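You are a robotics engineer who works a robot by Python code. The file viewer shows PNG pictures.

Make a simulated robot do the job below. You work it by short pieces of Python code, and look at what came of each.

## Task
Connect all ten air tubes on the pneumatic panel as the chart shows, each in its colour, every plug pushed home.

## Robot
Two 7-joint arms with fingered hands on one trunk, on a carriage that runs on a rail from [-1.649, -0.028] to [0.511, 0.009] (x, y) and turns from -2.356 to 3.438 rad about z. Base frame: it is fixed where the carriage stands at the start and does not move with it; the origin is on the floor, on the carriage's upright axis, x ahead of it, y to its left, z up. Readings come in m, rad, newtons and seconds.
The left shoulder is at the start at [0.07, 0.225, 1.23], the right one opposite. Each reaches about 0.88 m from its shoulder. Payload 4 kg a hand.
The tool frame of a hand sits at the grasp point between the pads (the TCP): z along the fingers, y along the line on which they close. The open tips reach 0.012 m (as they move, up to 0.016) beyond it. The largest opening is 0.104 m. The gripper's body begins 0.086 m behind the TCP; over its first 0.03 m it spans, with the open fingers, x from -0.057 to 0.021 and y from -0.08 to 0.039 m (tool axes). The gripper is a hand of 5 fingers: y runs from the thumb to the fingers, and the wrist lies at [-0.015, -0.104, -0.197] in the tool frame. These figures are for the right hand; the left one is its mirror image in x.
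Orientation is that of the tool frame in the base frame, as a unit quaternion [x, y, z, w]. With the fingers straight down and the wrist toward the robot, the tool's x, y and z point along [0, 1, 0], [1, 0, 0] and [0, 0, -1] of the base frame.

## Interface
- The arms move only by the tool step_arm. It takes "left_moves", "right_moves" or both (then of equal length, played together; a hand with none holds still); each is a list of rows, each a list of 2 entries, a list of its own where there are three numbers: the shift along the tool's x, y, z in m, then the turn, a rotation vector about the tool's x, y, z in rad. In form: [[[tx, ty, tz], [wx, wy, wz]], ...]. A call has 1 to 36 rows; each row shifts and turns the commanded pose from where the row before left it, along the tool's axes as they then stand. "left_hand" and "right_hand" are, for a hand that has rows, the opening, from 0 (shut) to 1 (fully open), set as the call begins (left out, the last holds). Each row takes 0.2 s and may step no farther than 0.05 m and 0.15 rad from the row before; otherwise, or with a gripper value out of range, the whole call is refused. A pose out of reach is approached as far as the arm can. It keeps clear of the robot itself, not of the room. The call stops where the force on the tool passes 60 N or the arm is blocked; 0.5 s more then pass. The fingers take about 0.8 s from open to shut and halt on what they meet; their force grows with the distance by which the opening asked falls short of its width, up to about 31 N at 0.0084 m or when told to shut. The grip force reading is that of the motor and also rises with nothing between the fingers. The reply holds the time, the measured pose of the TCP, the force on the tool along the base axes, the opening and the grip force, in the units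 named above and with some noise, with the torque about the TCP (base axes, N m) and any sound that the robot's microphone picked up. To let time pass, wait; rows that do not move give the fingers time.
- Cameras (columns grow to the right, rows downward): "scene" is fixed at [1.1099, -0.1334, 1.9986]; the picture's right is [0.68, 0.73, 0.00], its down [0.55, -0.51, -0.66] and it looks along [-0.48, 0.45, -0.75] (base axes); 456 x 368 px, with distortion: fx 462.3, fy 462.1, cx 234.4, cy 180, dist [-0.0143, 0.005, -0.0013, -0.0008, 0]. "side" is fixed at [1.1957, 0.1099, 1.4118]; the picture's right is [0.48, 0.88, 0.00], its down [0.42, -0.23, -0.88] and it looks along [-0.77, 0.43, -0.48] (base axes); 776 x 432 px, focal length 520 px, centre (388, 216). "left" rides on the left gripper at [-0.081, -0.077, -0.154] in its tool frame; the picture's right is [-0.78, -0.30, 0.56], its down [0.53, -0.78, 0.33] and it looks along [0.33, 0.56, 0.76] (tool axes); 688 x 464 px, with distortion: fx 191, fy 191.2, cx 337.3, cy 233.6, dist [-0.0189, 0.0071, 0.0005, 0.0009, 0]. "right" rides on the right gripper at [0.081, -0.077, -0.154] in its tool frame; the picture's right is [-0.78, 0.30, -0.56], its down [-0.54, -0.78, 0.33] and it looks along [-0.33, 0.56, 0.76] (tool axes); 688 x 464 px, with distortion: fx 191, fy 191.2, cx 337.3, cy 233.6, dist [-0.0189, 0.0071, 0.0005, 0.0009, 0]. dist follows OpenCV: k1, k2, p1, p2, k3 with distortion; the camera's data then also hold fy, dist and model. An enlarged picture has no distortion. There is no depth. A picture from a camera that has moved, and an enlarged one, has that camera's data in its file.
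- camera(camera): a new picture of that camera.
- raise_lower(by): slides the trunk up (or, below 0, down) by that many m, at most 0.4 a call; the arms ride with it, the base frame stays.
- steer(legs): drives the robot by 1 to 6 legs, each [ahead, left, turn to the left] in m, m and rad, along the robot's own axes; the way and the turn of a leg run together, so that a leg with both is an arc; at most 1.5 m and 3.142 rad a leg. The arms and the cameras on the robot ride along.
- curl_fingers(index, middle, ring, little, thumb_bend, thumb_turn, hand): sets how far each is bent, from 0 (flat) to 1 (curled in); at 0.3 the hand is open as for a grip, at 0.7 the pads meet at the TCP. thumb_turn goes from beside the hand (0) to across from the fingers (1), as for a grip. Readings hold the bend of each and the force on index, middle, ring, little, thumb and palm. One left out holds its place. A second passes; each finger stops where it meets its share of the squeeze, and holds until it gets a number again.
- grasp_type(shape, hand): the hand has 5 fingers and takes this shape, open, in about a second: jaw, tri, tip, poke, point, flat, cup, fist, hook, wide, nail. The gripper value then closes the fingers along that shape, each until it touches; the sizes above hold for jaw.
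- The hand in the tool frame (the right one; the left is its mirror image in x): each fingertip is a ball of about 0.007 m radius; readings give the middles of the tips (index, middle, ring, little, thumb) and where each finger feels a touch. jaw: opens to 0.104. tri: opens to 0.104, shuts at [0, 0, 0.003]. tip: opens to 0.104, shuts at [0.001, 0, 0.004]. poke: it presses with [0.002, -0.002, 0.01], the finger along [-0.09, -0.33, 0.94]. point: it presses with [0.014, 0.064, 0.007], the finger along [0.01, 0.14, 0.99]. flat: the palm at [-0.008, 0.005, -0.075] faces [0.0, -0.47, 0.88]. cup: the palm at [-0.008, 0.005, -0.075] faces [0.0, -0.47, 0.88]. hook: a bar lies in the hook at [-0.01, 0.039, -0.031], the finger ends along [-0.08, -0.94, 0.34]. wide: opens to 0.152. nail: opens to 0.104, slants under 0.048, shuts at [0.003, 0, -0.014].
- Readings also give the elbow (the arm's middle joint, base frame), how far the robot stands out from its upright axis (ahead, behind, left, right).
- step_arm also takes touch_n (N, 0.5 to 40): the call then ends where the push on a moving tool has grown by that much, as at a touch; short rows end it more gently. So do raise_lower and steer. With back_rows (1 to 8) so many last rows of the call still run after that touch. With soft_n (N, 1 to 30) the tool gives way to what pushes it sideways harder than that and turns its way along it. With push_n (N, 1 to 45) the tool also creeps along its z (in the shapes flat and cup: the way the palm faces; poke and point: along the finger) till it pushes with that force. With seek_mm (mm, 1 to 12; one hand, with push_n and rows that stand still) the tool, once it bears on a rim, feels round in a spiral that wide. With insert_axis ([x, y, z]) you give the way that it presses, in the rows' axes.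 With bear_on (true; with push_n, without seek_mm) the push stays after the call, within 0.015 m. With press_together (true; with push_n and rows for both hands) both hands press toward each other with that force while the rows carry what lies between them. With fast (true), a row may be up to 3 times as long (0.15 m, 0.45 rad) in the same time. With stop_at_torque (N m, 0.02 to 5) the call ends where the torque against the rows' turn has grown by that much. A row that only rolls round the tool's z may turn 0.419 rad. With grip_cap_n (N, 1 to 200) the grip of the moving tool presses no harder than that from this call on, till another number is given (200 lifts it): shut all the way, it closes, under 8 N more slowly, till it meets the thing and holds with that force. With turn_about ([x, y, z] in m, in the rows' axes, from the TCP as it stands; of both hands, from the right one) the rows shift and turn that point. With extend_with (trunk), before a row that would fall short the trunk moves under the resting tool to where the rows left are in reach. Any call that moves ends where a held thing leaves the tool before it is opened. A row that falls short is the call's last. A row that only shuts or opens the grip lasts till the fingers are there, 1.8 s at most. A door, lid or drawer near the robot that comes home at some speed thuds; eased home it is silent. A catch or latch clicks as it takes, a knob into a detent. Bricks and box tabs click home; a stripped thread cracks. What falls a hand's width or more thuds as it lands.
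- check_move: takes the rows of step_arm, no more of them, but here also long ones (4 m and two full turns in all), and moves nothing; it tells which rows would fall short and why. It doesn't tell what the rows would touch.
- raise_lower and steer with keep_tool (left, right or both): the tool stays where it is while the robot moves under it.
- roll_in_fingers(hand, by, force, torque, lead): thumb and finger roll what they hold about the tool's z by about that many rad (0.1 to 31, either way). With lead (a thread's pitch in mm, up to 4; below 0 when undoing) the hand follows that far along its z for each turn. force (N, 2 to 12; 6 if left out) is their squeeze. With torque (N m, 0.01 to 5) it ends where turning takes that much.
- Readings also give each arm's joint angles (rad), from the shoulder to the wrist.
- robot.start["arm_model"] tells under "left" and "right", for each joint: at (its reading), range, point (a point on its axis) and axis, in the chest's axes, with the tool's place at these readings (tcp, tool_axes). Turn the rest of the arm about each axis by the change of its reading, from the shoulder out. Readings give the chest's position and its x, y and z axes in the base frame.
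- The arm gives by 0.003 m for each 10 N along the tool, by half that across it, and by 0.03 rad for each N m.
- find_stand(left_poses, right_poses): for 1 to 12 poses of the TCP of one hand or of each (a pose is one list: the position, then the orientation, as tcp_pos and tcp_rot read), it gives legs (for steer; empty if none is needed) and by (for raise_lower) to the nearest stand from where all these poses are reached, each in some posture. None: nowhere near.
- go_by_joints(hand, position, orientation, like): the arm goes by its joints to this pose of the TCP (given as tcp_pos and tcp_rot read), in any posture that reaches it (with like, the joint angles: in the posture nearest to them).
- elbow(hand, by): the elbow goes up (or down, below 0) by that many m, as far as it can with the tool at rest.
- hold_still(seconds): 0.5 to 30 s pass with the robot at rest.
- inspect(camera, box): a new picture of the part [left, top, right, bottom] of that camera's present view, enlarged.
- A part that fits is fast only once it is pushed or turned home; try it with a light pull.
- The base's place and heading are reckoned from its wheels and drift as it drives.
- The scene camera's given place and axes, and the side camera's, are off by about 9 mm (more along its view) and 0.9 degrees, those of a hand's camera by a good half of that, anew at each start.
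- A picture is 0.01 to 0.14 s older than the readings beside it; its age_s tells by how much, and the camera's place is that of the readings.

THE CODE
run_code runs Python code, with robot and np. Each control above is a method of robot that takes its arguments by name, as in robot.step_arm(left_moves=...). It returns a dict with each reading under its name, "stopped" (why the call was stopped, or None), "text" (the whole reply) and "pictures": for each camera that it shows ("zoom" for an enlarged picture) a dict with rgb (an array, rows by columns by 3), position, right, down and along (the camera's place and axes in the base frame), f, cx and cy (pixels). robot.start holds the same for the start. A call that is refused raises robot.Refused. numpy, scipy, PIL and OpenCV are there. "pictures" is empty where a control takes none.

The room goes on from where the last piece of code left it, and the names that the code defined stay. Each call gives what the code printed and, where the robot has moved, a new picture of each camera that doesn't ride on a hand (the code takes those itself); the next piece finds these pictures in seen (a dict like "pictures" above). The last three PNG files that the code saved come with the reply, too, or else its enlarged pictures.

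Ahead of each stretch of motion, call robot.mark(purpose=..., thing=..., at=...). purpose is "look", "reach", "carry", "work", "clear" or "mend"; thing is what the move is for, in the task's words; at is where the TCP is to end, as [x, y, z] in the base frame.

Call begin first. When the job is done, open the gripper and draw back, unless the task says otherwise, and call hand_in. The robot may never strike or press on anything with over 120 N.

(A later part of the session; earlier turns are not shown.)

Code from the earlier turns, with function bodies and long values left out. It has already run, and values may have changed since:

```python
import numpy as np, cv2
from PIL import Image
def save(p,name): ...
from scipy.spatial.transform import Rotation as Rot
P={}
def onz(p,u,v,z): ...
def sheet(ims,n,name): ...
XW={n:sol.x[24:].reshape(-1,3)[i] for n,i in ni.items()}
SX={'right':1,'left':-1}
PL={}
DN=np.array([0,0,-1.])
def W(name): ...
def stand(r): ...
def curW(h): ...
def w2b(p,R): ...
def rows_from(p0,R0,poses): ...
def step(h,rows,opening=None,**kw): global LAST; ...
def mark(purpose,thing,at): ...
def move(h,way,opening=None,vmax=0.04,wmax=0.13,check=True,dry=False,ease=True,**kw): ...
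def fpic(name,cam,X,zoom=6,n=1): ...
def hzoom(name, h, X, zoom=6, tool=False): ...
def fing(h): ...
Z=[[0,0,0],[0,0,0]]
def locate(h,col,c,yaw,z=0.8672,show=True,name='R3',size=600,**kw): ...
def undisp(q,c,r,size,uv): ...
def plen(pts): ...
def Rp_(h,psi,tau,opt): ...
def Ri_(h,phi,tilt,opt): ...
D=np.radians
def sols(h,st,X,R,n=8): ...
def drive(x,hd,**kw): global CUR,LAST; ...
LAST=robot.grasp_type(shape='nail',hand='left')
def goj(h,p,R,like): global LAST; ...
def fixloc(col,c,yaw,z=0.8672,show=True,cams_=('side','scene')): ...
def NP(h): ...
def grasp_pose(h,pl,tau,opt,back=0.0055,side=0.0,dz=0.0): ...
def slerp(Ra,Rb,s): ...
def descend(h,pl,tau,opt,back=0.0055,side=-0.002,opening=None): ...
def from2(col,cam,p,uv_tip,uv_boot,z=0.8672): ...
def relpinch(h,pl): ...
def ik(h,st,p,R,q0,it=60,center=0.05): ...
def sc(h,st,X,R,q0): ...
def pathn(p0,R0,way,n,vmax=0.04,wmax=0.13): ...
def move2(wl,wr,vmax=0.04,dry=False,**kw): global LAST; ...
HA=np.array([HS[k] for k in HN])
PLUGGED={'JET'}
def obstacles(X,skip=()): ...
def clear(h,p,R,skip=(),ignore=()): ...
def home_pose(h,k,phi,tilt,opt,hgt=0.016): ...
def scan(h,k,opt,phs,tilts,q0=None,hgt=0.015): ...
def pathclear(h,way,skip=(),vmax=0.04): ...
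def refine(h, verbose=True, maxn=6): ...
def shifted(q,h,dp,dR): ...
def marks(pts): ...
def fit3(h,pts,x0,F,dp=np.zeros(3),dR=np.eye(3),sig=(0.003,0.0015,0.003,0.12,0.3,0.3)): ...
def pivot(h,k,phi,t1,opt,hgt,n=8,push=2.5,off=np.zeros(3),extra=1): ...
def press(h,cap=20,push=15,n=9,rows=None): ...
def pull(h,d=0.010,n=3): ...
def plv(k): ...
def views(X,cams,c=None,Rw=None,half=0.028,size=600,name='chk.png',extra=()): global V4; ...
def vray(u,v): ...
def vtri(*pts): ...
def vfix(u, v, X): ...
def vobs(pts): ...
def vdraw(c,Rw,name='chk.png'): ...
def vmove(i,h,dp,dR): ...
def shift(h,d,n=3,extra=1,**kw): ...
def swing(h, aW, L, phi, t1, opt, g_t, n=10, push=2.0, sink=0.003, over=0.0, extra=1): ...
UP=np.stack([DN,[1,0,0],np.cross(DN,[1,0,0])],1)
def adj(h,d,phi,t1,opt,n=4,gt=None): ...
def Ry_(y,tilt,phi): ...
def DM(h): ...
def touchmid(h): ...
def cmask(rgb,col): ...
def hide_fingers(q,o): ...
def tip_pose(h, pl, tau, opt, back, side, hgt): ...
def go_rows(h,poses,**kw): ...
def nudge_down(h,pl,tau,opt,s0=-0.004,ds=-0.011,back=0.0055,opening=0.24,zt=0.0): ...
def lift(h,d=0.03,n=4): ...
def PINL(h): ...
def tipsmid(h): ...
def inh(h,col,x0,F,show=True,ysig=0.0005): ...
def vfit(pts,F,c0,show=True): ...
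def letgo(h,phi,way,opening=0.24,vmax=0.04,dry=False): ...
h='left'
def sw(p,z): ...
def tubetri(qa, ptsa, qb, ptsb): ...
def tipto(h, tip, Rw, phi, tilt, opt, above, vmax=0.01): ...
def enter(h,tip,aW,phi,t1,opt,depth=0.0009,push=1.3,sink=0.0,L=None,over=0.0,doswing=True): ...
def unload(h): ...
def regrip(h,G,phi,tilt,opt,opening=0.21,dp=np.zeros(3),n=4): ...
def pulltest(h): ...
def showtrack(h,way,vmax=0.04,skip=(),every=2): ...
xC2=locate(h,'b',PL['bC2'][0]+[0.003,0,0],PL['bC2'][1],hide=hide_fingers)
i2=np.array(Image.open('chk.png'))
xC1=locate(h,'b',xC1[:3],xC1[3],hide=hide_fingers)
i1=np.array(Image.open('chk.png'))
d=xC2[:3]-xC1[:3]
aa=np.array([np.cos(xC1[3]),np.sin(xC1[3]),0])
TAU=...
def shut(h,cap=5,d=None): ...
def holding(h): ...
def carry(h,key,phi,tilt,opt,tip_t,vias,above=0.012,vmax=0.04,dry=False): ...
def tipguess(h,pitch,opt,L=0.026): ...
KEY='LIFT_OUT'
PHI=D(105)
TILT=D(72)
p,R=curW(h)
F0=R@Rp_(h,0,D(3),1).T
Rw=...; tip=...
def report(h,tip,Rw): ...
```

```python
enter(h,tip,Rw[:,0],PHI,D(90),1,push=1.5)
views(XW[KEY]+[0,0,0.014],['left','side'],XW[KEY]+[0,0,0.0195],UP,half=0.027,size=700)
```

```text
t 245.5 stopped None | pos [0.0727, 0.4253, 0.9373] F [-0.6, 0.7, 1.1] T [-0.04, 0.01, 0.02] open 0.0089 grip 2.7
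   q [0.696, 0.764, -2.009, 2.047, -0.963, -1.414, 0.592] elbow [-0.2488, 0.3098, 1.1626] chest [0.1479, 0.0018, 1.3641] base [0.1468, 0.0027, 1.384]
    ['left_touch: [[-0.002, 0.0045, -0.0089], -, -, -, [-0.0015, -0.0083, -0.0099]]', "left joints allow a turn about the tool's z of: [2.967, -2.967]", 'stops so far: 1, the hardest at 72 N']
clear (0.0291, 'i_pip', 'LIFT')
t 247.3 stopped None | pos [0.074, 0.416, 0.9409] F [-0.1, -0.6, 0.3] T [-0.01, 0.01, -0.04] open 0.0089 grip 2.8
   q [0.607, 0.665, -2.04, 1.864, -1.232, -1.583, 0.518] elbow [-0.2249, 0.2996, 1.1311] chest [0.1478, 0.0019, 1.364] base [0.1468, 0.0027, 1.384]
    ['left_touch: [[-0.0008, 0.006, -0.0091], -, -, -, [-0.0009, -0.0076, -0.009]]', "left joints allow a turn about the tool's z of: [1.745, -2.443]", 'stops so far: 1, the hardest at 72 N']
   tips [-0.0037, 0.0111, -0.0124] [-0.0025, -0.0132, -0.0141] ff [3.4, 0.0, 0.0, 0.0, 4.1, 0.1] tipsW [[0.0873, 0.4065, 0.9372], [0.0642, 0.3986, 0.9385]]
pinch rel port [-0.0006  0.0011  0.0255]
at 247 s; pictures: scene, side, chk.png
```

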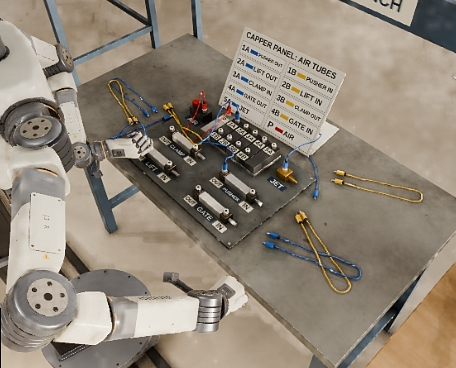

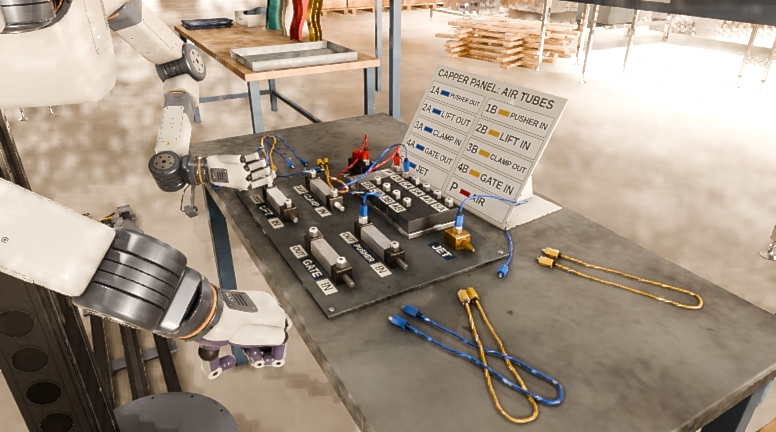

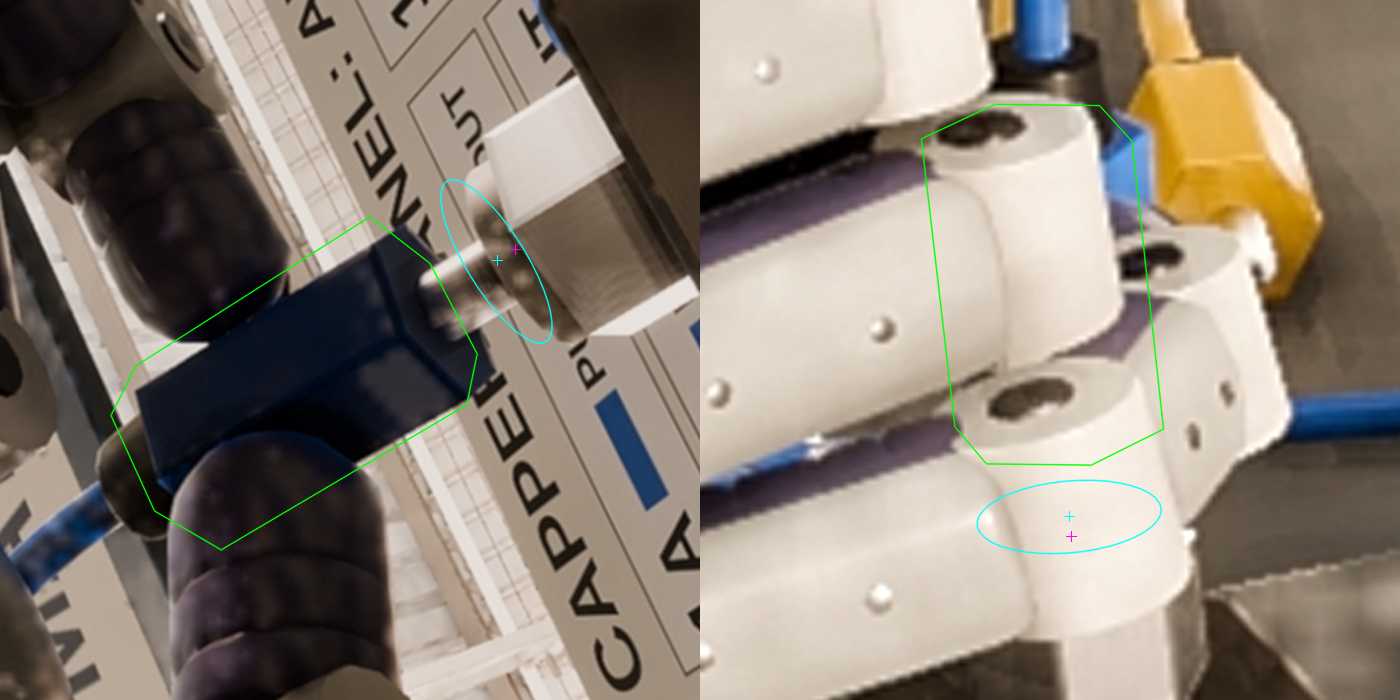

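```python
ok=press(h,24,18,n=8); print(ok)
views(XW[KEY]+[0,0,0.012],['left','side'],XW[KEY]+[0,0,0.012],UP,half=0.027,size=600)
```

```text
t 249.1 stopped None | pos [0.0762, 0.416, 0.9339] F [-1.2, -1.4, 15.8] T [-0.21, -0.04, -0.03] open 0.0069 grip 23.9
   q [0.592, 0.649, -2.033, 1.824, -1.239, -1.58, 0.543] elbow [-0.2212, 0.2945, 1.1255] chest [0.1484, 0.0005, 1.3646] base [0.1468, 0.0027, 1.384]
    ['left_touch: [[-0.001, 0.0055, -0.0082], -, -, -, [-0.0007, -0.0078, -0.01]]', "left joints allow a turn about the tool's z of: [1.745, -2.443]", 'stops so far: 1, the hardest at 72 N']
   tips [-0.0037, 0.0096, -0.0127] [0.0003, -0.013, -0.0159] ff [19.7, 0.1, 0.1, 0.0, 23.7, 0.0] tipsW [[0.0881, 0.4059, 0.9303], [0.0671, 0.3969, 0.9342]]
moved [ 2.2  0.  -7. ]
False
at 249 s; pictures: scene, side, chk.png
```

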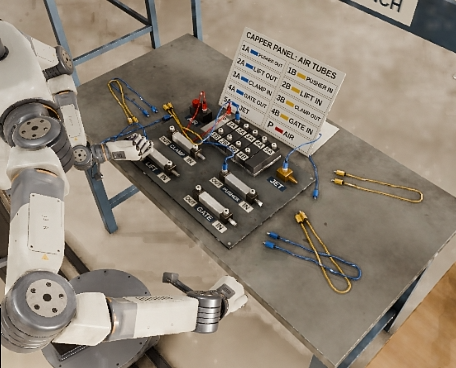

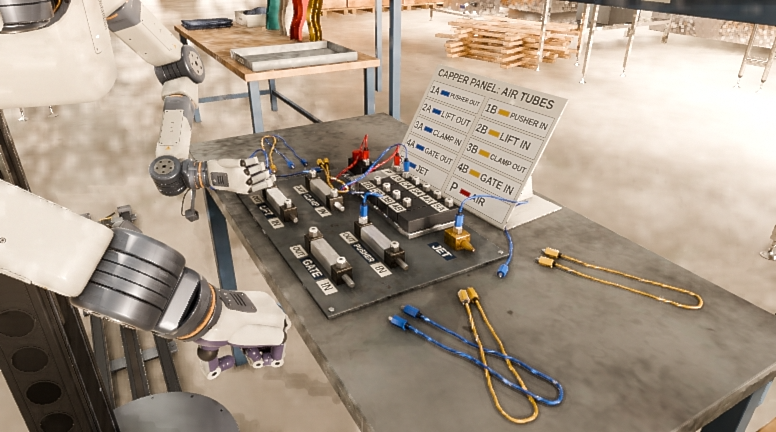

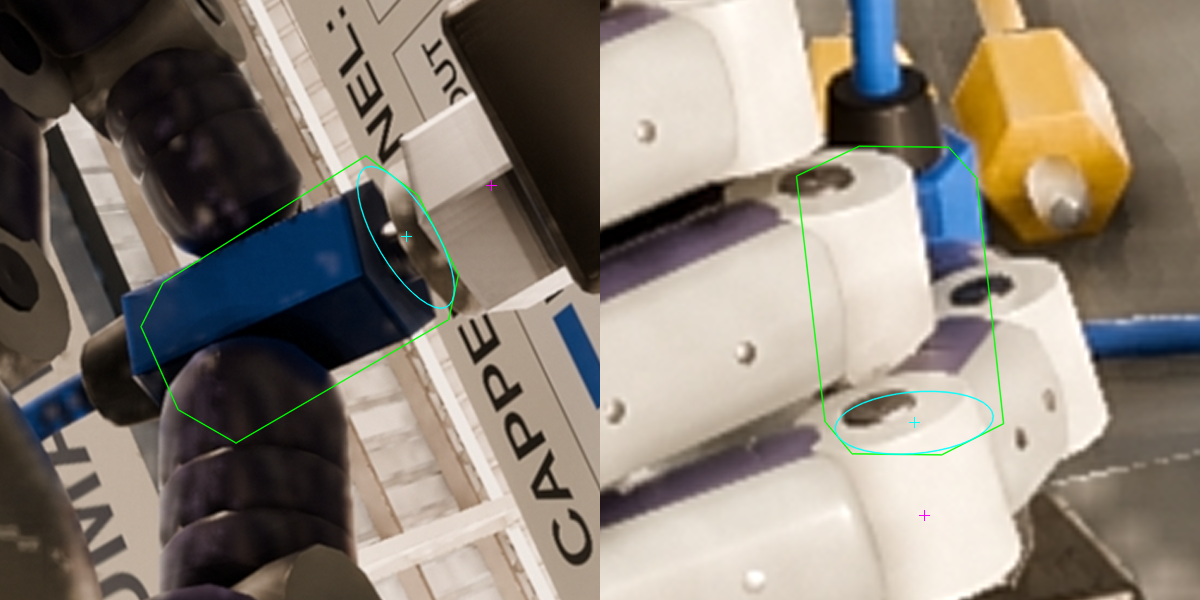

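```python
def rollrows(h,ang,n=3,axis=None):
    # turn the hand about the port's mouth; ang>0 leans the plug's top toward the thumb
    p0,R0=curW(h); y=R0[:,1]*[1,1,0]; y/=np.linalg.norm(y); ax=np.cross([0,0,1.],-y) if axis is None else axis; poses=[]
    for s in np.linspace(0,1,n+1)[1:]:
        Q=Rot.from_rotvec(ax*ang*s).as_matrix(); poses.append((XW[KEY]+Q@(p0-XW[KEY]),Q@R0))
    return rows_from(p0,R0,poses)
ok=press(h,27,21,rows=rollrows(h,D(6))+[Z]*3); print(ok)
views(XW[KEY]+[0,0,0.012],['left','side'],XW[KEY]+[0,0,0.012],UP,half=0.027,size=600)
```

```text
t 250.6 stopped None | pos [0.0756, 0.4158, 0.9271] F [-3.2, 0.4, 16.2] T [-0.21, -0.08, -0.05] open 0.0062 grip 26.9
   q [0.565, 0.637, -2.025, 1.765, -1.306, -1.609, 0.665] elbow [-0.2204, 0.2905, 1.1198] chest [0.1482, 0.0006, 1.3646] base [0.1468, 0.0027, 1.384]
    ['left_touch: [[-0.0002, 0.0055, -0.0093], -, -, -, [0.0007, -0.0067, -0.0107]]', "left joints allow a turn about the tool's z of: [1.92, -2.269]", 'heard: snap', 'stops so far: 1, the hardest at 72 N']
   tips [-0.0032, 0.0105, -0.013] [0.0004, -0.0119, -0.0146] ff [25.0, 0.0, 0.0, 0.1, 28.4, 0.0] tipsW [[0.0887, 0.4057, 0.9251], [0.0673, 0.3982, 0.9262]]
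moved [-0.6 -0.2 -6.8]
True
at 251 s; pictures: scene, side, chk.png
```

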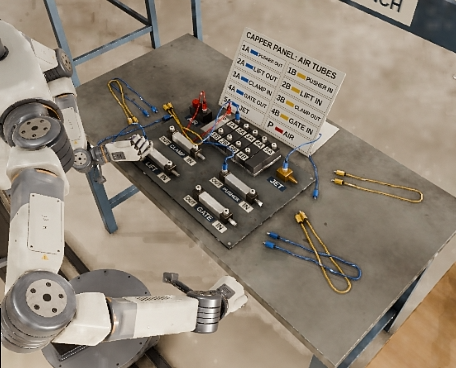

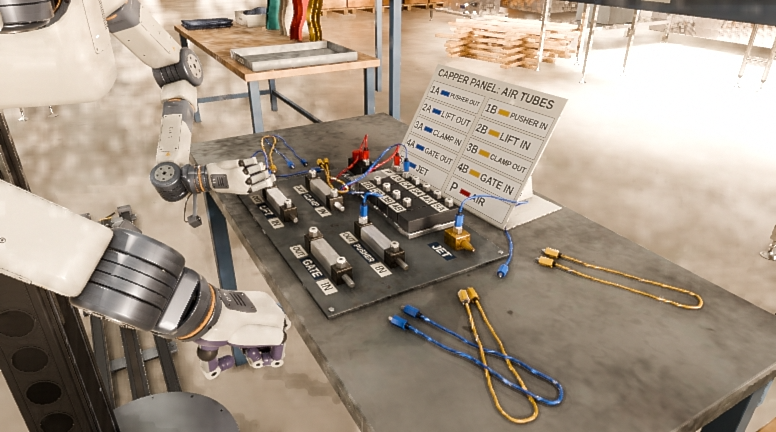

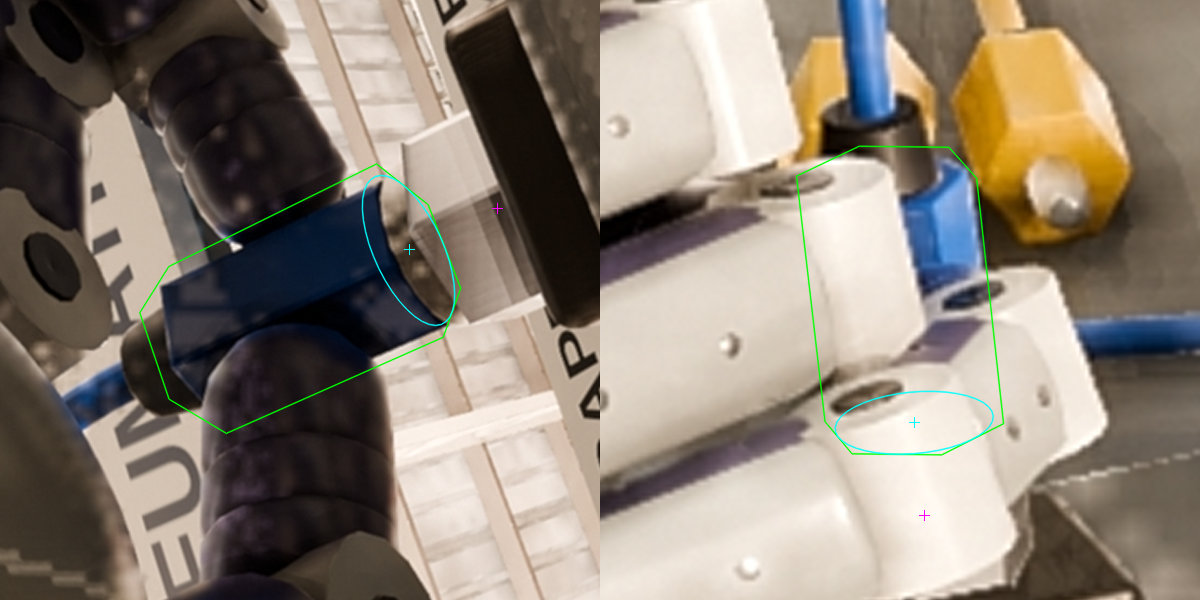

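```python
if pulltest(h): PLUGGED.add(KEY)
fpic('w4','scene',np.array([-0.04,0.55,0.87]),zoom=6); Image.fromarray(P['w4']['rgb']).resize((1368,1104),Image.BICUBIC).save('a.png')
fpic('w3','side',np.array([-0.04,0.52,0.87]),zoom=6); Image.fromarray(P['w3']['rgb']).resize((1552,864),Image.BICUBIC).save('b.png')
```

```text
t 251.9 stopped None | pos [0.0729, 0.414, 0.9319] F [-0.5, -2.1, -9.9] T [0.03, 0.05, 0.0] open 0.0063 grip 26.8
   q [0.569, 0.651, -2.023, 1.794, -1.306, -1.604, 0.641] elbow [-0.2209, 0.2909, 1.1226] chest [0.149, 0.0029, 1.3642] base [0.1468, 0.0027, 1.384]
    ['left_touch: [[-0.0021, 0.0051, -0.0091], -, -, -, [-0.0035, -0.0076, -0.0116]]', "left joints allow a turn about the tool's z of: [1.92, -2.443]", 'stops so far: 1, the hardest at 72 N']
moved [-2.7 -1.8  4.8]
at 252 s; pictures: scene, side, a.png, b.png
```

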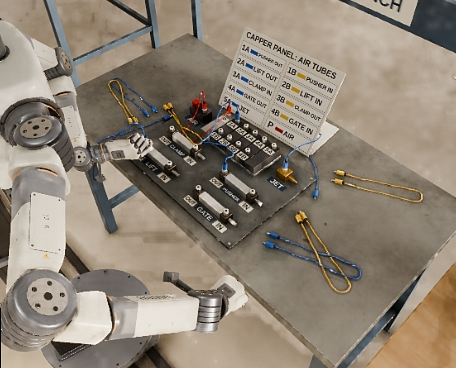

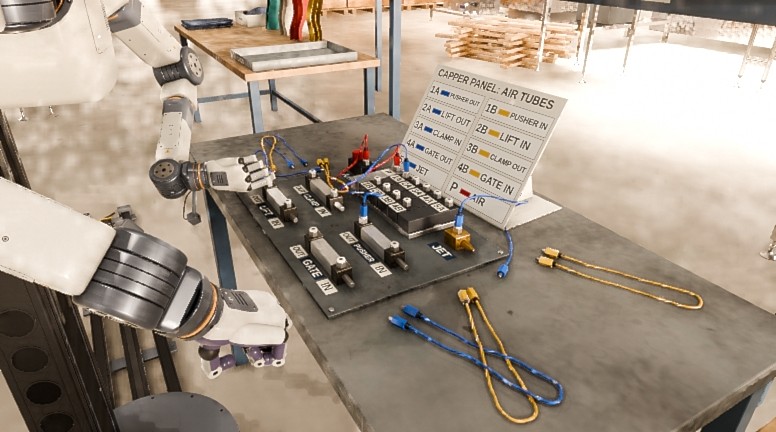

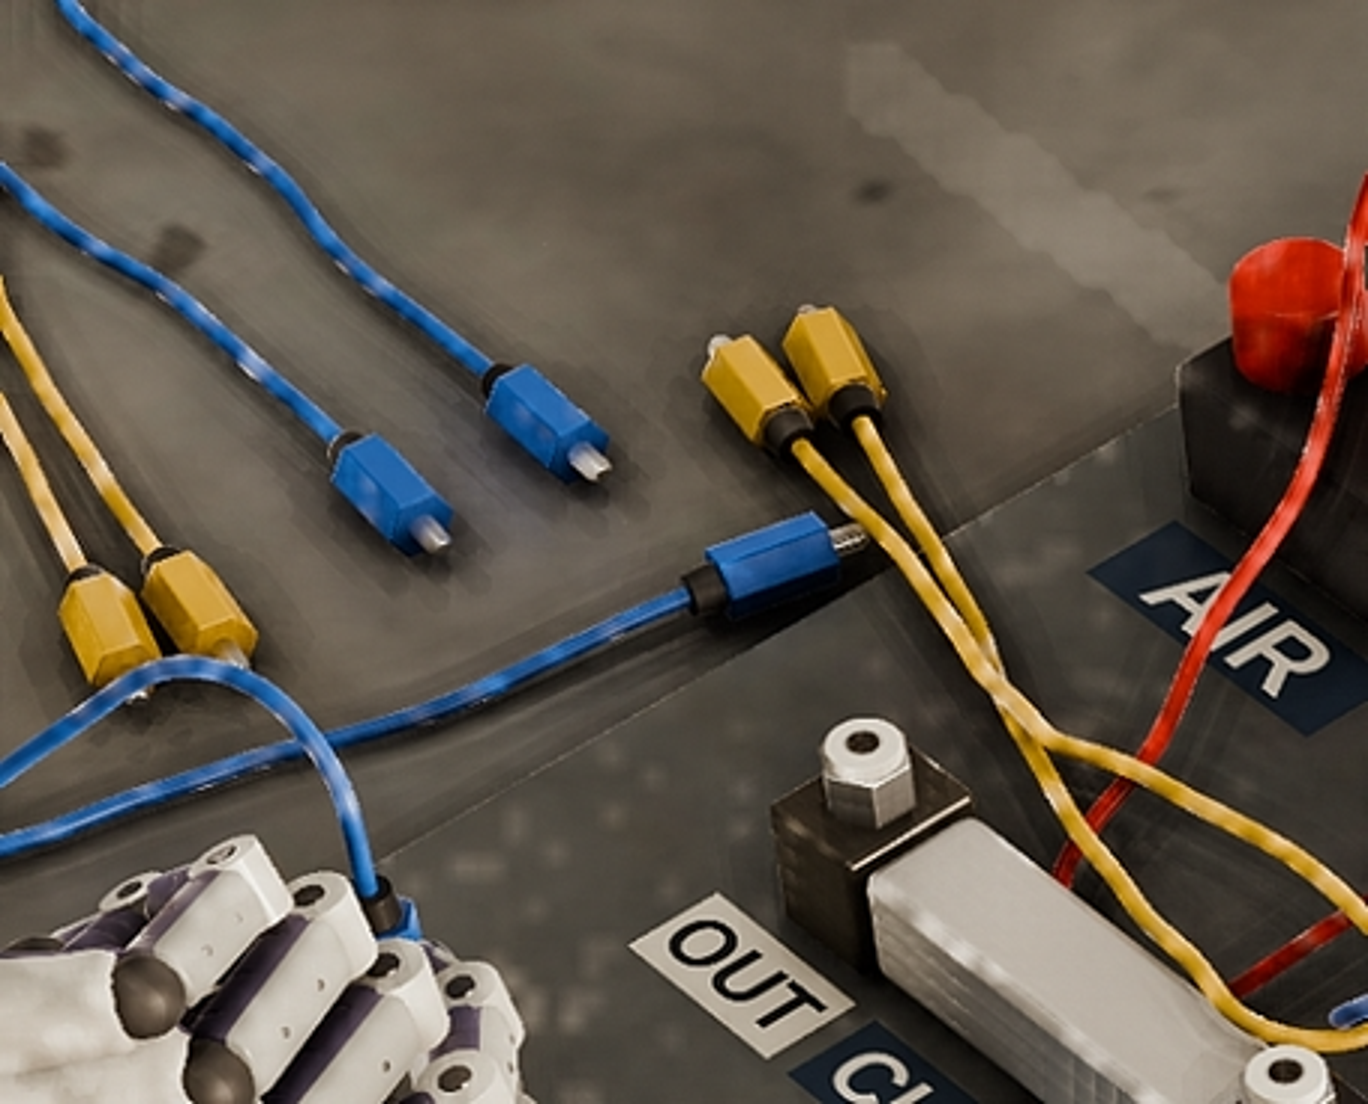

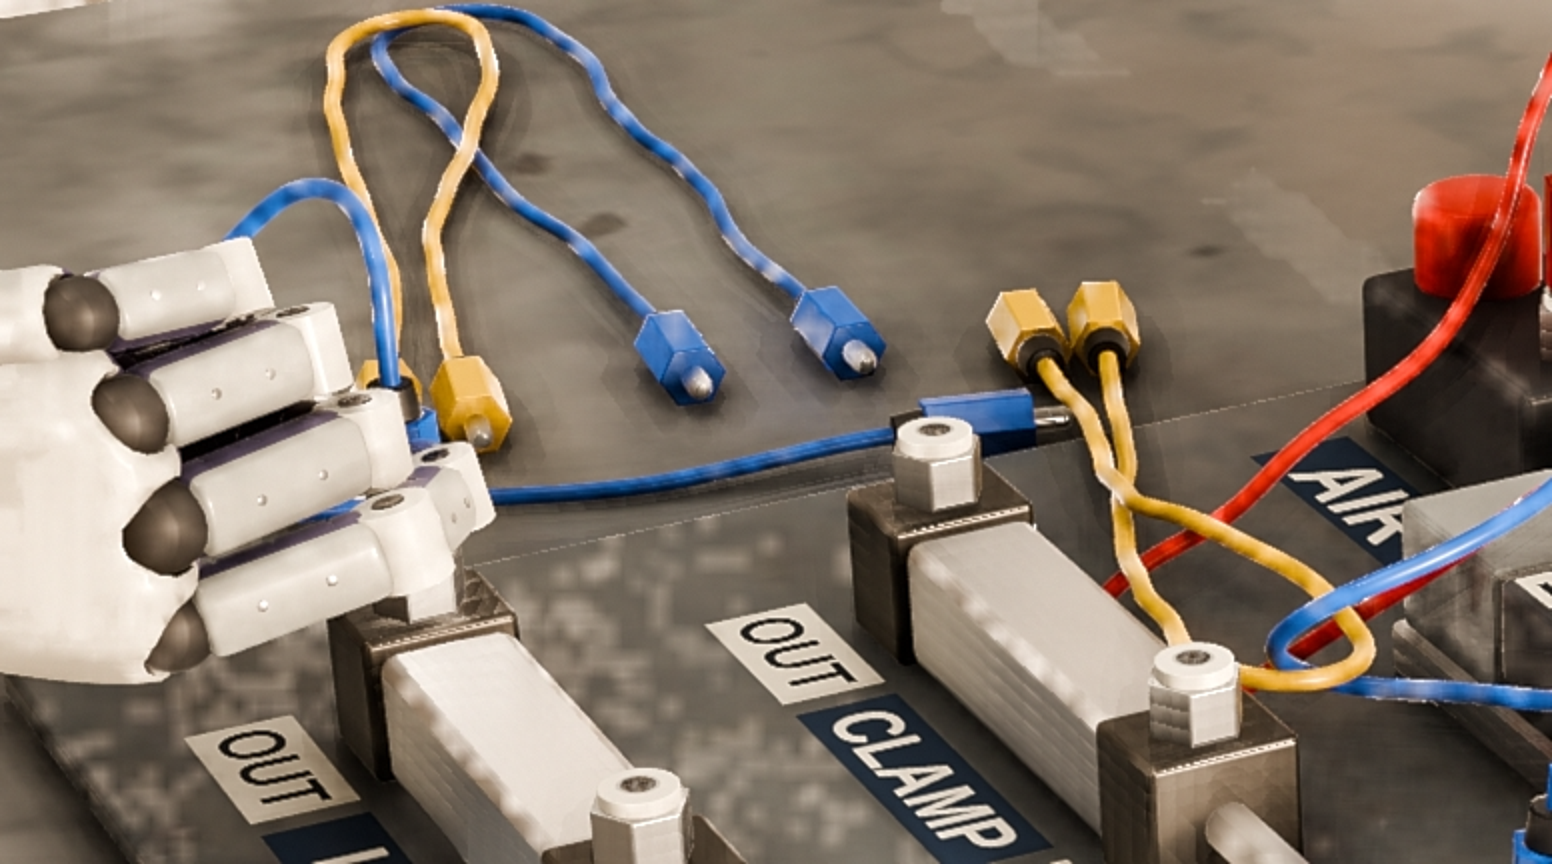

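```python
q=W('w4'); O=lambda u,v,z=0.8672:onz(q,u/3,v/3,z)
def lie(t,b):
    a=t-b; a[2]=0; a/=np.linalg.norm(a); return np.r_[(t+b)/2-a*0.0006,np.arctan2(a[1],a[0])]
g={'bC2':lie(O(866,533),O(688,597)),'bD2':lie(O(600,468),O(492,373)),'bD1':lie(O(438,540),O(338,440)),'yD1':lie(O(716,343),O(797,443)),'yD2':lie(O(805,312),O(860,415)),'yC2':lie(O(238,660),O(155,555)),'yC1':lie(O(138,692),O(80,572))}
CURP={}
for k,v in g.items():
    x=fixloc(k[0],v[:3],v[3],show=False,cams_=('scene',)); CURP[k]=x[:4]; print(k,v.round(3))
print('edge',O(400,852,0.868),O(1150,422,0.868))
for ps in (50,65,80):
    p,R=grasp_pose(h,np.array([-0.066,0.555,0.8672,D(ps)]),D(20),1)
    for q0 in ([0.1,1.25,-1.34,2.12,-0.53,-0.9,2.39],[0.82,0.71,-1.16,0.71,1.95,-0.5,-0.36],[0.8,0.8,-1.6,1.6,0.5,-0.9,0.5]):
        q_,e,m,pts=ik(h,stand(LAST),*w2b(p,R),q0,it=60); print(ps,round(e,3),round(m,2),q_.round(2),pts[3].round(2),pts[5].round(2))
    print(clear(h,p,R,ignore=('table',)))
```

```text
plug [-0.0268  0.5623  0.8672  1.3867  0.0001  0.0055] yaw 79.5 err 0.00055
bC2 [-0.028  0.564  0.867  1.35 ]
plug [-0.0955  0.5547  0.8672 -0.074  -0.0009  0.026 ] yaw -4.2 err 0.00022
bD2 [-0.098  0.557  0.867 -0.034]
plug [-0.0982  0.5173  0.8672 -0.0806 -0.0005  0.0007] yaw -4.6 err 0.00028
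bD1 [-0.102  0.519  0.867 -0.076]
plug [-0.0737  0.5935  0.8672  2.9522  0.0007 -0.0091] yaw 169.1 err 0.0004
yD1 [-0.074  0.594  0.867  2.959]
plug [-0.0695  0.6106  0.8672  2.781  -0.0005 -0.0109] yaw 159.3 err 0.00051
yD2 [-0.071  0.612  0.867  2.813]
plug [-0.0949  0.4676  0.8672 -0.1746  0.0006  0.0161] yaw -10.0 err 0.00035
yC2 [-0.099  0.469  0.867 -0.151]
plug [-0.1016  0.4499  0.8672 -0.3214 -0.0006  0.0022] yaw -18.4 err 0.00037
yC1 [-0.104  0.452  0.867 -0.299]
edge [-0.0086  0.457   0.868 ] [-0.0109  0.6491  0.868 ]
50 0.0 0.77 [ 0.14  0.72 -0.69  1.75 -0.09 -1.24  2.  ] [-0.26  0.2   1.1 ] [-0.04  0.42  1.03]
50 0.0 0.77 [ 0.01  0.56 -0.44  1.75 -0.17 -1.21  1.79] [-0.23  0.17  1.07] [-0.04  0.42  1.03]
50 0.0 0.77 [ 0.1   0.68 -0.63  1.75 -0.11 -1.24  1.96] [-0.25  0.19  1.1 ] [-0.04  0.42  1.03]
(0.016, 't_ip', 'panel')
65 0.0 0.56 [ 0.13  0.56 -0.6   1.7  -0.19 -1.44  2.09] [-0.22  0.2   1.08] [-0.01  0.44  1.03]
65 0.0 0.61 [ 0.03  0.39 -0.37  1.7  -0.32 -1.39  1.89] [-0.18  0.16  1.05] [-0.01  0.44  1.03]
65 0.0 0.57 [ 0.1   0.53 -0.54  1.7  -0.22 -1.43  2.04] [-0.21  0.19  1.07] [-0.01  0.44  1.03]
(0.0087, 't_ip', 'panel')
80 0.0 0.39 [ 0.15  0.41 -0.52  1.63 -0.29 -1.61  2.18] [-0.17  0.2   1.05] [0.02 0.46 1.03]
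80 0.0 0.47 [ 0.08  0.24 -0.31  1.63 -0.46 -1.54  2.  ] [-0.13  0.17  1.04] [0.02 0.46 1.03]
80 0.0 0.41 [ 0.13  0.36 -0.45  1.63 -0.34 -1.6   2.13] [-0.16  0.19  1.05] [0.02 0.46 1.03]
(0.0037, 't_ip', 'panel')
at 252 s; pictures: 744_zoom.png, 745_zoom.png, 746_zoom.png
```

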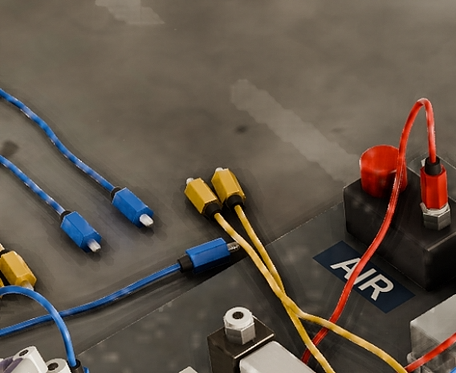

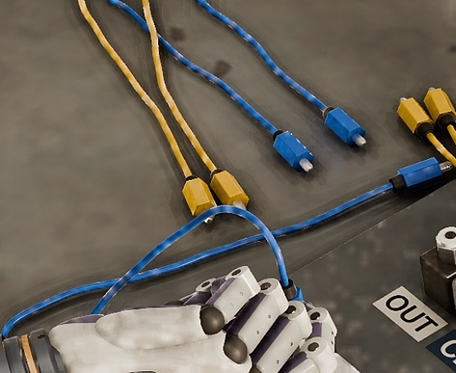

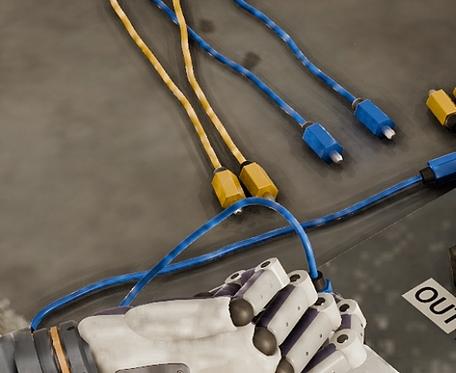

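```python
pl=CURP['bC2'].copy(); TAU=D(18)
pg,Rg=tip_pose(h,pl,TAU,1,0.0055,0.003,0.06)
p0,R0=curW(h); I=lambda ph,t:Ri_(h,D(ph),D(t),1)
way=[(p0+[0.006,-0.02,0.008],R0),(np.array([0.125,0.39,0.965]),I(108,80)),(np.array([0.125,0.44,1.03]),I(125,58)),(np.array([0.05,0.53,1.03]),I(180,18)),(np.array([-0.01,0.56,0.985]),I(235,-12)),(pg,Rg)]
showtrack(h,way,skip=(KEY,)); move(h,way,dry=True)
```

```text
0 [0.076 0.397 0.937] (0.029, 'i_dip', 'LIFT') [ 0.44  0.68 -1.9   1.83 -1.39 -1.55  0.59] 0.0 0.46 [-0.23  0.26  1.11]
2 [0.125 0.39  0.965] (0.0587, 'i_dip', 'LIFT') [ 0.29  0.62 -1.62  2.03 -1.19 -1.4   0.26] 0.0 0.49 [-0.22  0.23  1.09]
4 [0.125 0.412 1.008] (0.0956, 'i_dip', 'pLIFT_IN') [ 0.2   0.56 -1.34  2.21 -0.94 -1.42  0.07] 0.0 0.31 [-0.21  0.21  1.07]
6 [0.125 0.442 1.03 ] (0.1232, 'i_dip', 'pLIFT_IN') [ 0.18  0.42 -1.08  2.25 -0.69 -1.51 -0.06] 0.0 0.26 [-0.17  0.2   1.05]
8 [0.117 0.466 1.03 ] (0.1302, 't_ip', 'LIFT') [ 0.14  0.3  -0.9   2.2  -0.65 -1.55 -0.01] 0.0 0.31 [-0.13  0.19  1.04]
10 [0.1   0.488 1.03 ] (0.1241, 'i_tip', 'pCLAMP_OUT') [ 0.14  0.2  -0.73  2.16 -0.6  -1.6   0.05] 0.0 0.35 [-0.1   0.18  1.03]
12 [0.079 0.508 1.03 ] (0.1199, 'i_tip', 'pCLAMP_OUT') [ 0.17  0.14 -0.57  2.12 -0.53 -1.66  0.12] 0.0 0.34 [-0.08  0.19  1.03]
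14 [0.058 0.524 1.03 ] (0.1206, 't_tip', 'pCLAMP_OUT') [ 0.21  0.09 -0.43  2.07 -0.45 -1.74  0.21] 0.0 0.27 [-0.07  0.21  1.04]
16 [0.043 0.535 1.029] (0.1216, 't_tip', 'pCLAMP_OUT') [ 0.24  0.07 -0.34  2.04 -0.43 -1.78  0.37] 0.0 0.23 [-0.06  0.21  1.04]
18 [0.028 0.545 1.024] (0.1175, 't_ip', 'pCLAMP_OUT') [ 0.22  0.06 -0.28  2.02 -0.46 -1.76  0.57] 0.0 0.25 [-0.06  0.21  1.04]
20 [0.014 0.553 1.013] (0.1087, 't_ip', 'pCLAMP_OUT') [ 0.2   0.05 -0.23  2.   -0.49 -1.74  0.78] 0.0 0.27 [-0.06  0.2   1.04]
22 [0.    0.558 0.999] (0.0984, 't_ip', 'pCLAMP_OUT') [ 0.18  0.04 -0.18  1.97 -0.51 -1.71  1.01] 0.0 0.3 [-0.05  0.19  1.03]
24 [-0.013  0.56   0.979] (0.0863, 't_ip', 'pCLAMP_OUT') [ 0.15  0.02 -0.14  1.93 -0.54 -1.69  1.25] 0.0 0.32 [-0.05  0.18  1.03]
26 [-0.025  0.561  0.934] (0.0578, 't_ip', 'pCLAMP_OUT') [ 0.12 -0.   -0.14  1.8  -0.64 -1.63  1.55] 0.0 0.38 [-0.04  0.17  1.03]
28 [-0.031  0.561  0.906] (0.0445, 't_tip', 'panel') [ 0.12 -0.   -0.15  1.71 -0.67 -1.61  1.72] 0.0 0.4 [-0.04  0.17  1.03]
29 rows; check: every row is in reach
left fingertips at the last pose, as now bent (base frame): [[-0.039, 0.564, 0.923], [-0.032, 0.536, 0.962], [-0.033, 0.518, 0.964], [-0.033, 0.505, 0.965], [-0.016, 0.558, 0.925]]
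at 252 s; pictures: scene, side
```

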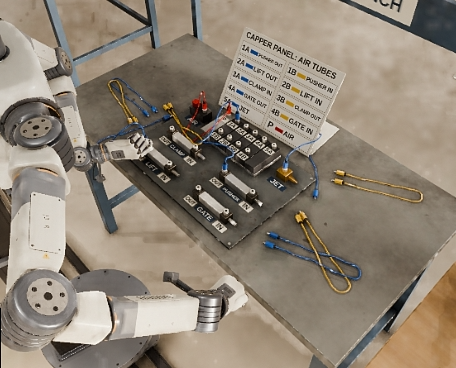

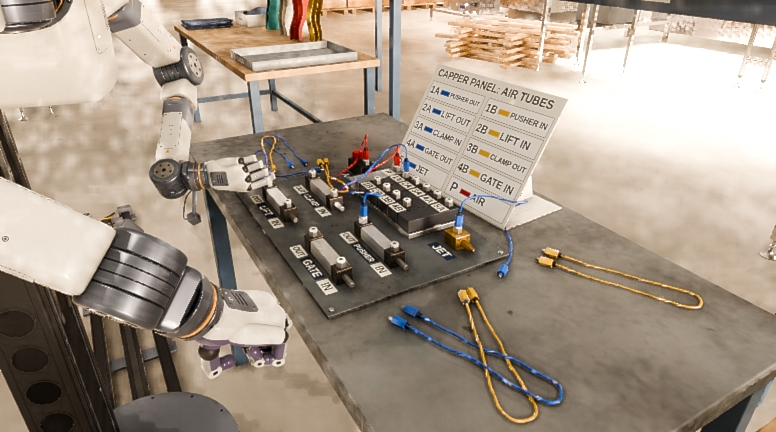

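```python
def release(h,opening=0.24):
    p0,R0=curW(h); dz=min(LAST[h+'_wrist_force'][2],0)/1900
    step(h,[[[float(v) for v in R0.T@np.array([0,0,dz])],[0,0,0]],Z],opening=opening)
mark('clear','blue plug in LIFT OUT',way[1][0]); release(h,0.22)
p0,R0=curW(h); way[0]=(p0+[0.006,-0.021,0.008],R0)
mark('reach','blue plug for 2A',pg)
move(h,way)
hzoom('w1','left',pl[:3],zoom=3); Image.fromarray(P['w1']['rgb']).resize((1376,928),Image.BICUBIC).save('a.png')
xx=locate(h,'b',pl[:3],pl[3],hide=hide_fingers)
```

```text
t 253.1 stopped None | pos [0.0747, 0.417, 0.9289] F [0.2, -0.3, 0.9] T [0.02, 0.01, 0.02] open 0.0253 grip 0.0
   q [0.565, 0.644, -2.018, 1.778, -1.307, -1.602, 0.651] elbow [-0.2201, 0.2882, 1.1246] chest [0.1493, 0.0029, 1.3642] base [0.1468, 0.0027, 1.384]
    ["left joints allow a turn about the tool's z of: [1.92, -2.269]", 'stops so far: 1, the hardest at 72 N']
t 259.5 stopped None | pos [-0.0306, 0.5576, 0.9047] F [-0.8, -0.1, 0.4] T [-0.04, -0.01, 0.05] open 0.0239 grip 0.0
   q [0.18, 0.239, -0.396, 1.705, -0.428, -1.754, 1.96] elbow [-0.116, 0.202, 1.0412] chest [0.1483, 0.0022, 1.3643] base [0.1468, 0.0027, 1.384]
    ["left joints allow a turn about the tool's z of: [2.443, -1.047]", 'stops so far: 1, the hardest at 72 N']
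plug [-0.0263  0.5621  0.8672  1.3626  0.0001 -0.0363] yaw 78.1 err 0.00042
at 259 s; pictures: scene, side, a.png, chk.png
```

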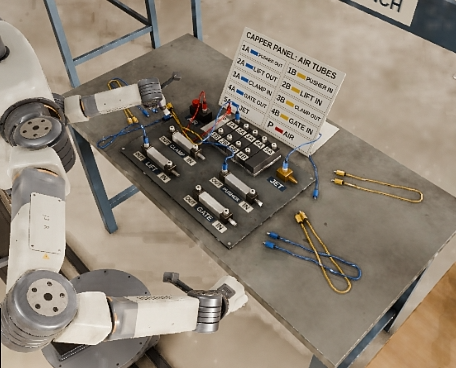

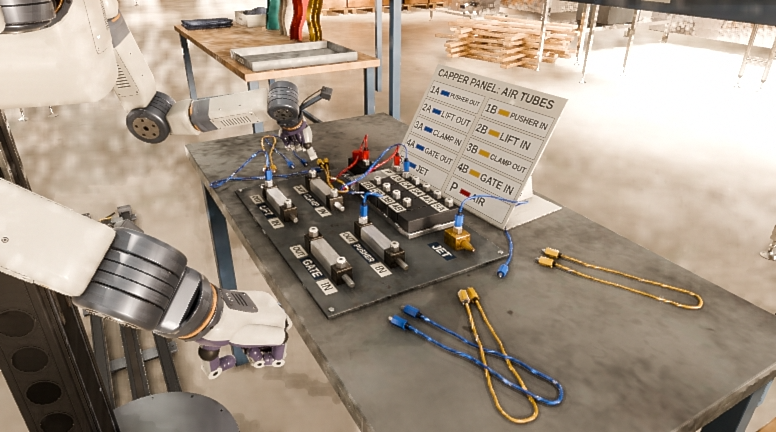

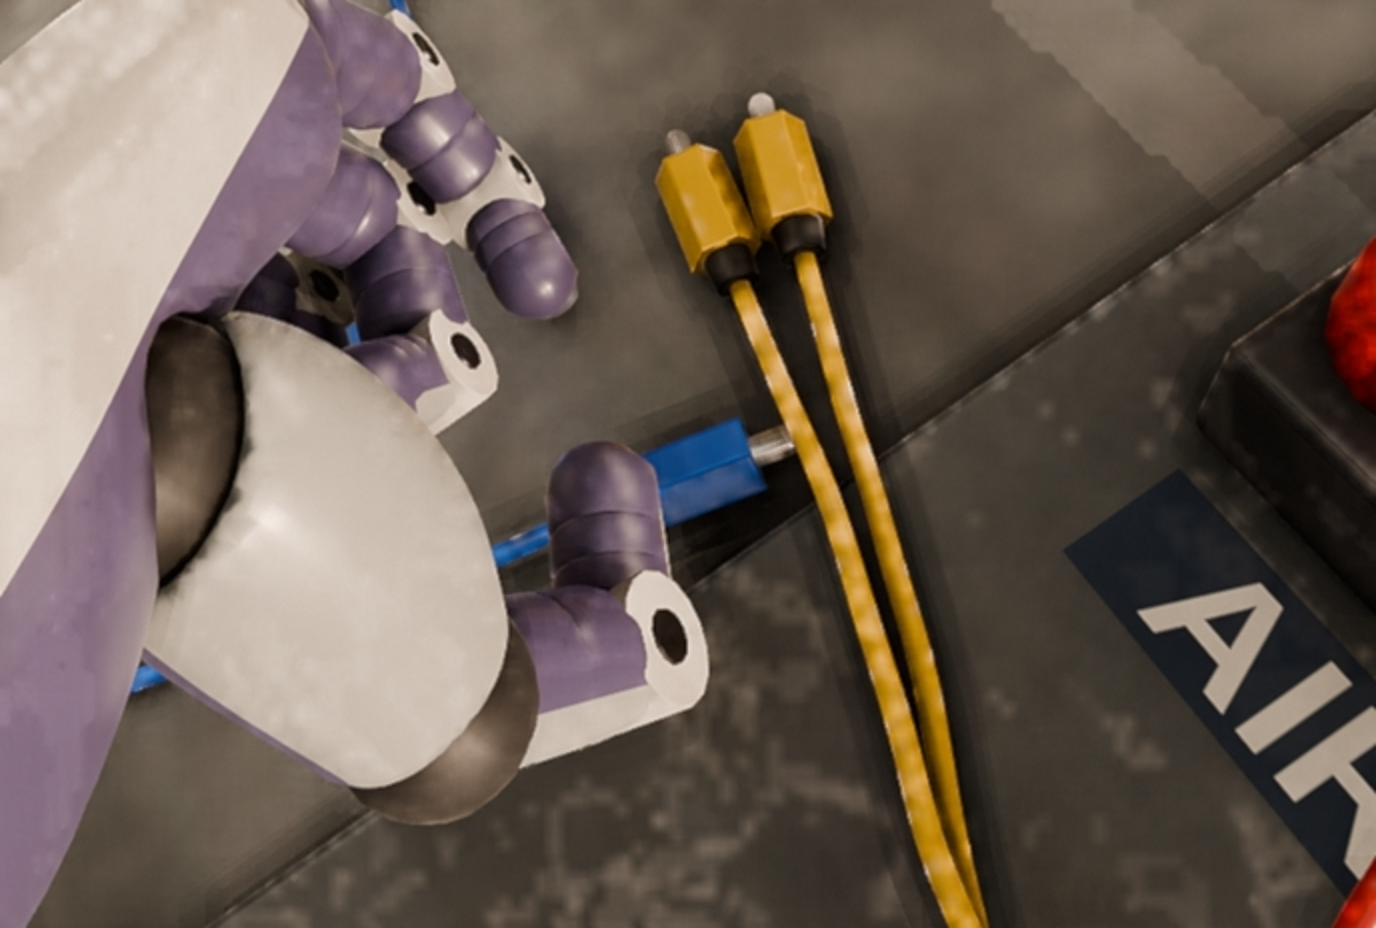

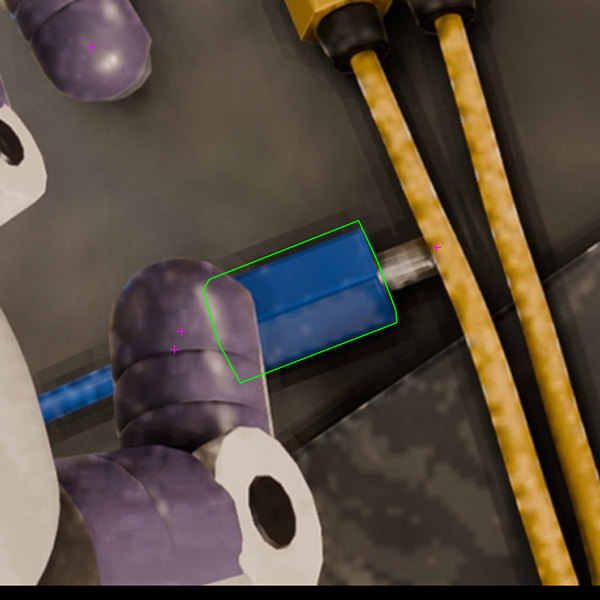

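```python
pl=xx[:4].copy(); TAU=D(18)
def T(dx,z,dy=0):
    p,R=tip_pose(h,pl,TAU,1,0.005,0.003,z); return p+[dx,dy,0],R
mark('reach','blue plug for 2A',T(-0.037,0.008)[0])
move(h,[T(0,0.03),T(0,0.0185)],vmax=0.016)
go_rows(h,[T(-0.004,0.017),T(-0.010,0.0155),T(-0.017,0.0145),T(-0.024,0.0145,-0.001),T(-0.031,0.0145,-0.0015),T(-0.038,0.014,-0.002),T(-0.038,0.011,-0.002),T(-0.0375,0.008,-0.002),T(-0.0375,0.005,-0.002),T(-0.0375,0.002,-0.002)],touch_n=4); fing(h)
hzoom('w1','left',pl[:3]+[-0.04,0,0],zoom=3); Image.fromarray(P['w1']['rgb']).resize((1376,928),Image.BICUBIC).save('a.png')
xx=locate(h,'b',pl[:3]+[-0.035,0,0],pl[3]+0.1,hide=hide_fingers); relpinch(h,xx)
```

```text
t 261.0 stopped None | pos [-0.029, 0.5622, 0.8652] F [-0.8, -1.1, 0.0] T [0.02, 0.0, 0.0] open 0.0239 grip 0.1
   q [0.173, 0.239, -0.419, 1.59, -0.422, -1.634, 2.009] elbow [-0.1206, 0.1994, 1.0407] chest [0.1484, 0.0023, 1.3646] base [0.1468, 0.0027, 1.384]
    ["left joints allow a turn about the tool's z of: [6.283, -1.92]", 'stops so far: 1, the hardest at 72 N']
t 263.7 stopped stopped in row 9 (left hand): the force on the tool changed by as much as was asked; the commanded pose now lies on the row's line, as far along as the tool got | pos [-0.0675, 0.561, 0.8567] F [-0.1, 0.0, 0.3] T [-0.02, -0.01, 0.0] open 0.0239 grip 0.1
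   q [0.12, 0.3, -0.36, 1.613, -0.384, -1.567, 1.991] elbow [-0.1427, 0.1868, 1.0444] chest [0.1485, 0.0025, 1.3645] base [0.1468, 0.0027, 1.384]
    ["left joints allow a turn about the tool's z of: [6.283, -3.142]", 'stops so far: 1, the hardest at 72 N', "stopped in row 9 (left hand): the force on the tool changed by as much as was asked; the commanded pose now lies on the row's line, as far along as the tool got"]
   tips [-0.0026, 0.019, -0.0134] [-0.0029, -0.0195, -0.0145] ff [0.0, 0.3, 0.1, 0.0, 0.1, 0.1] tipsW [[-0.0873, 0.5628, 0.8702], [-0.0496, 0.5547, 0.8714]]
plug [-0.0603  0.567   0.8672  1.3098  0.0009 -0.0238] yaw 75.0 err 0.00019
pinch rel. to plug (mm): along -10.1 side 6.2 up 3.6
at 264 s; pictures: scene, side, a.png, chk.png
```

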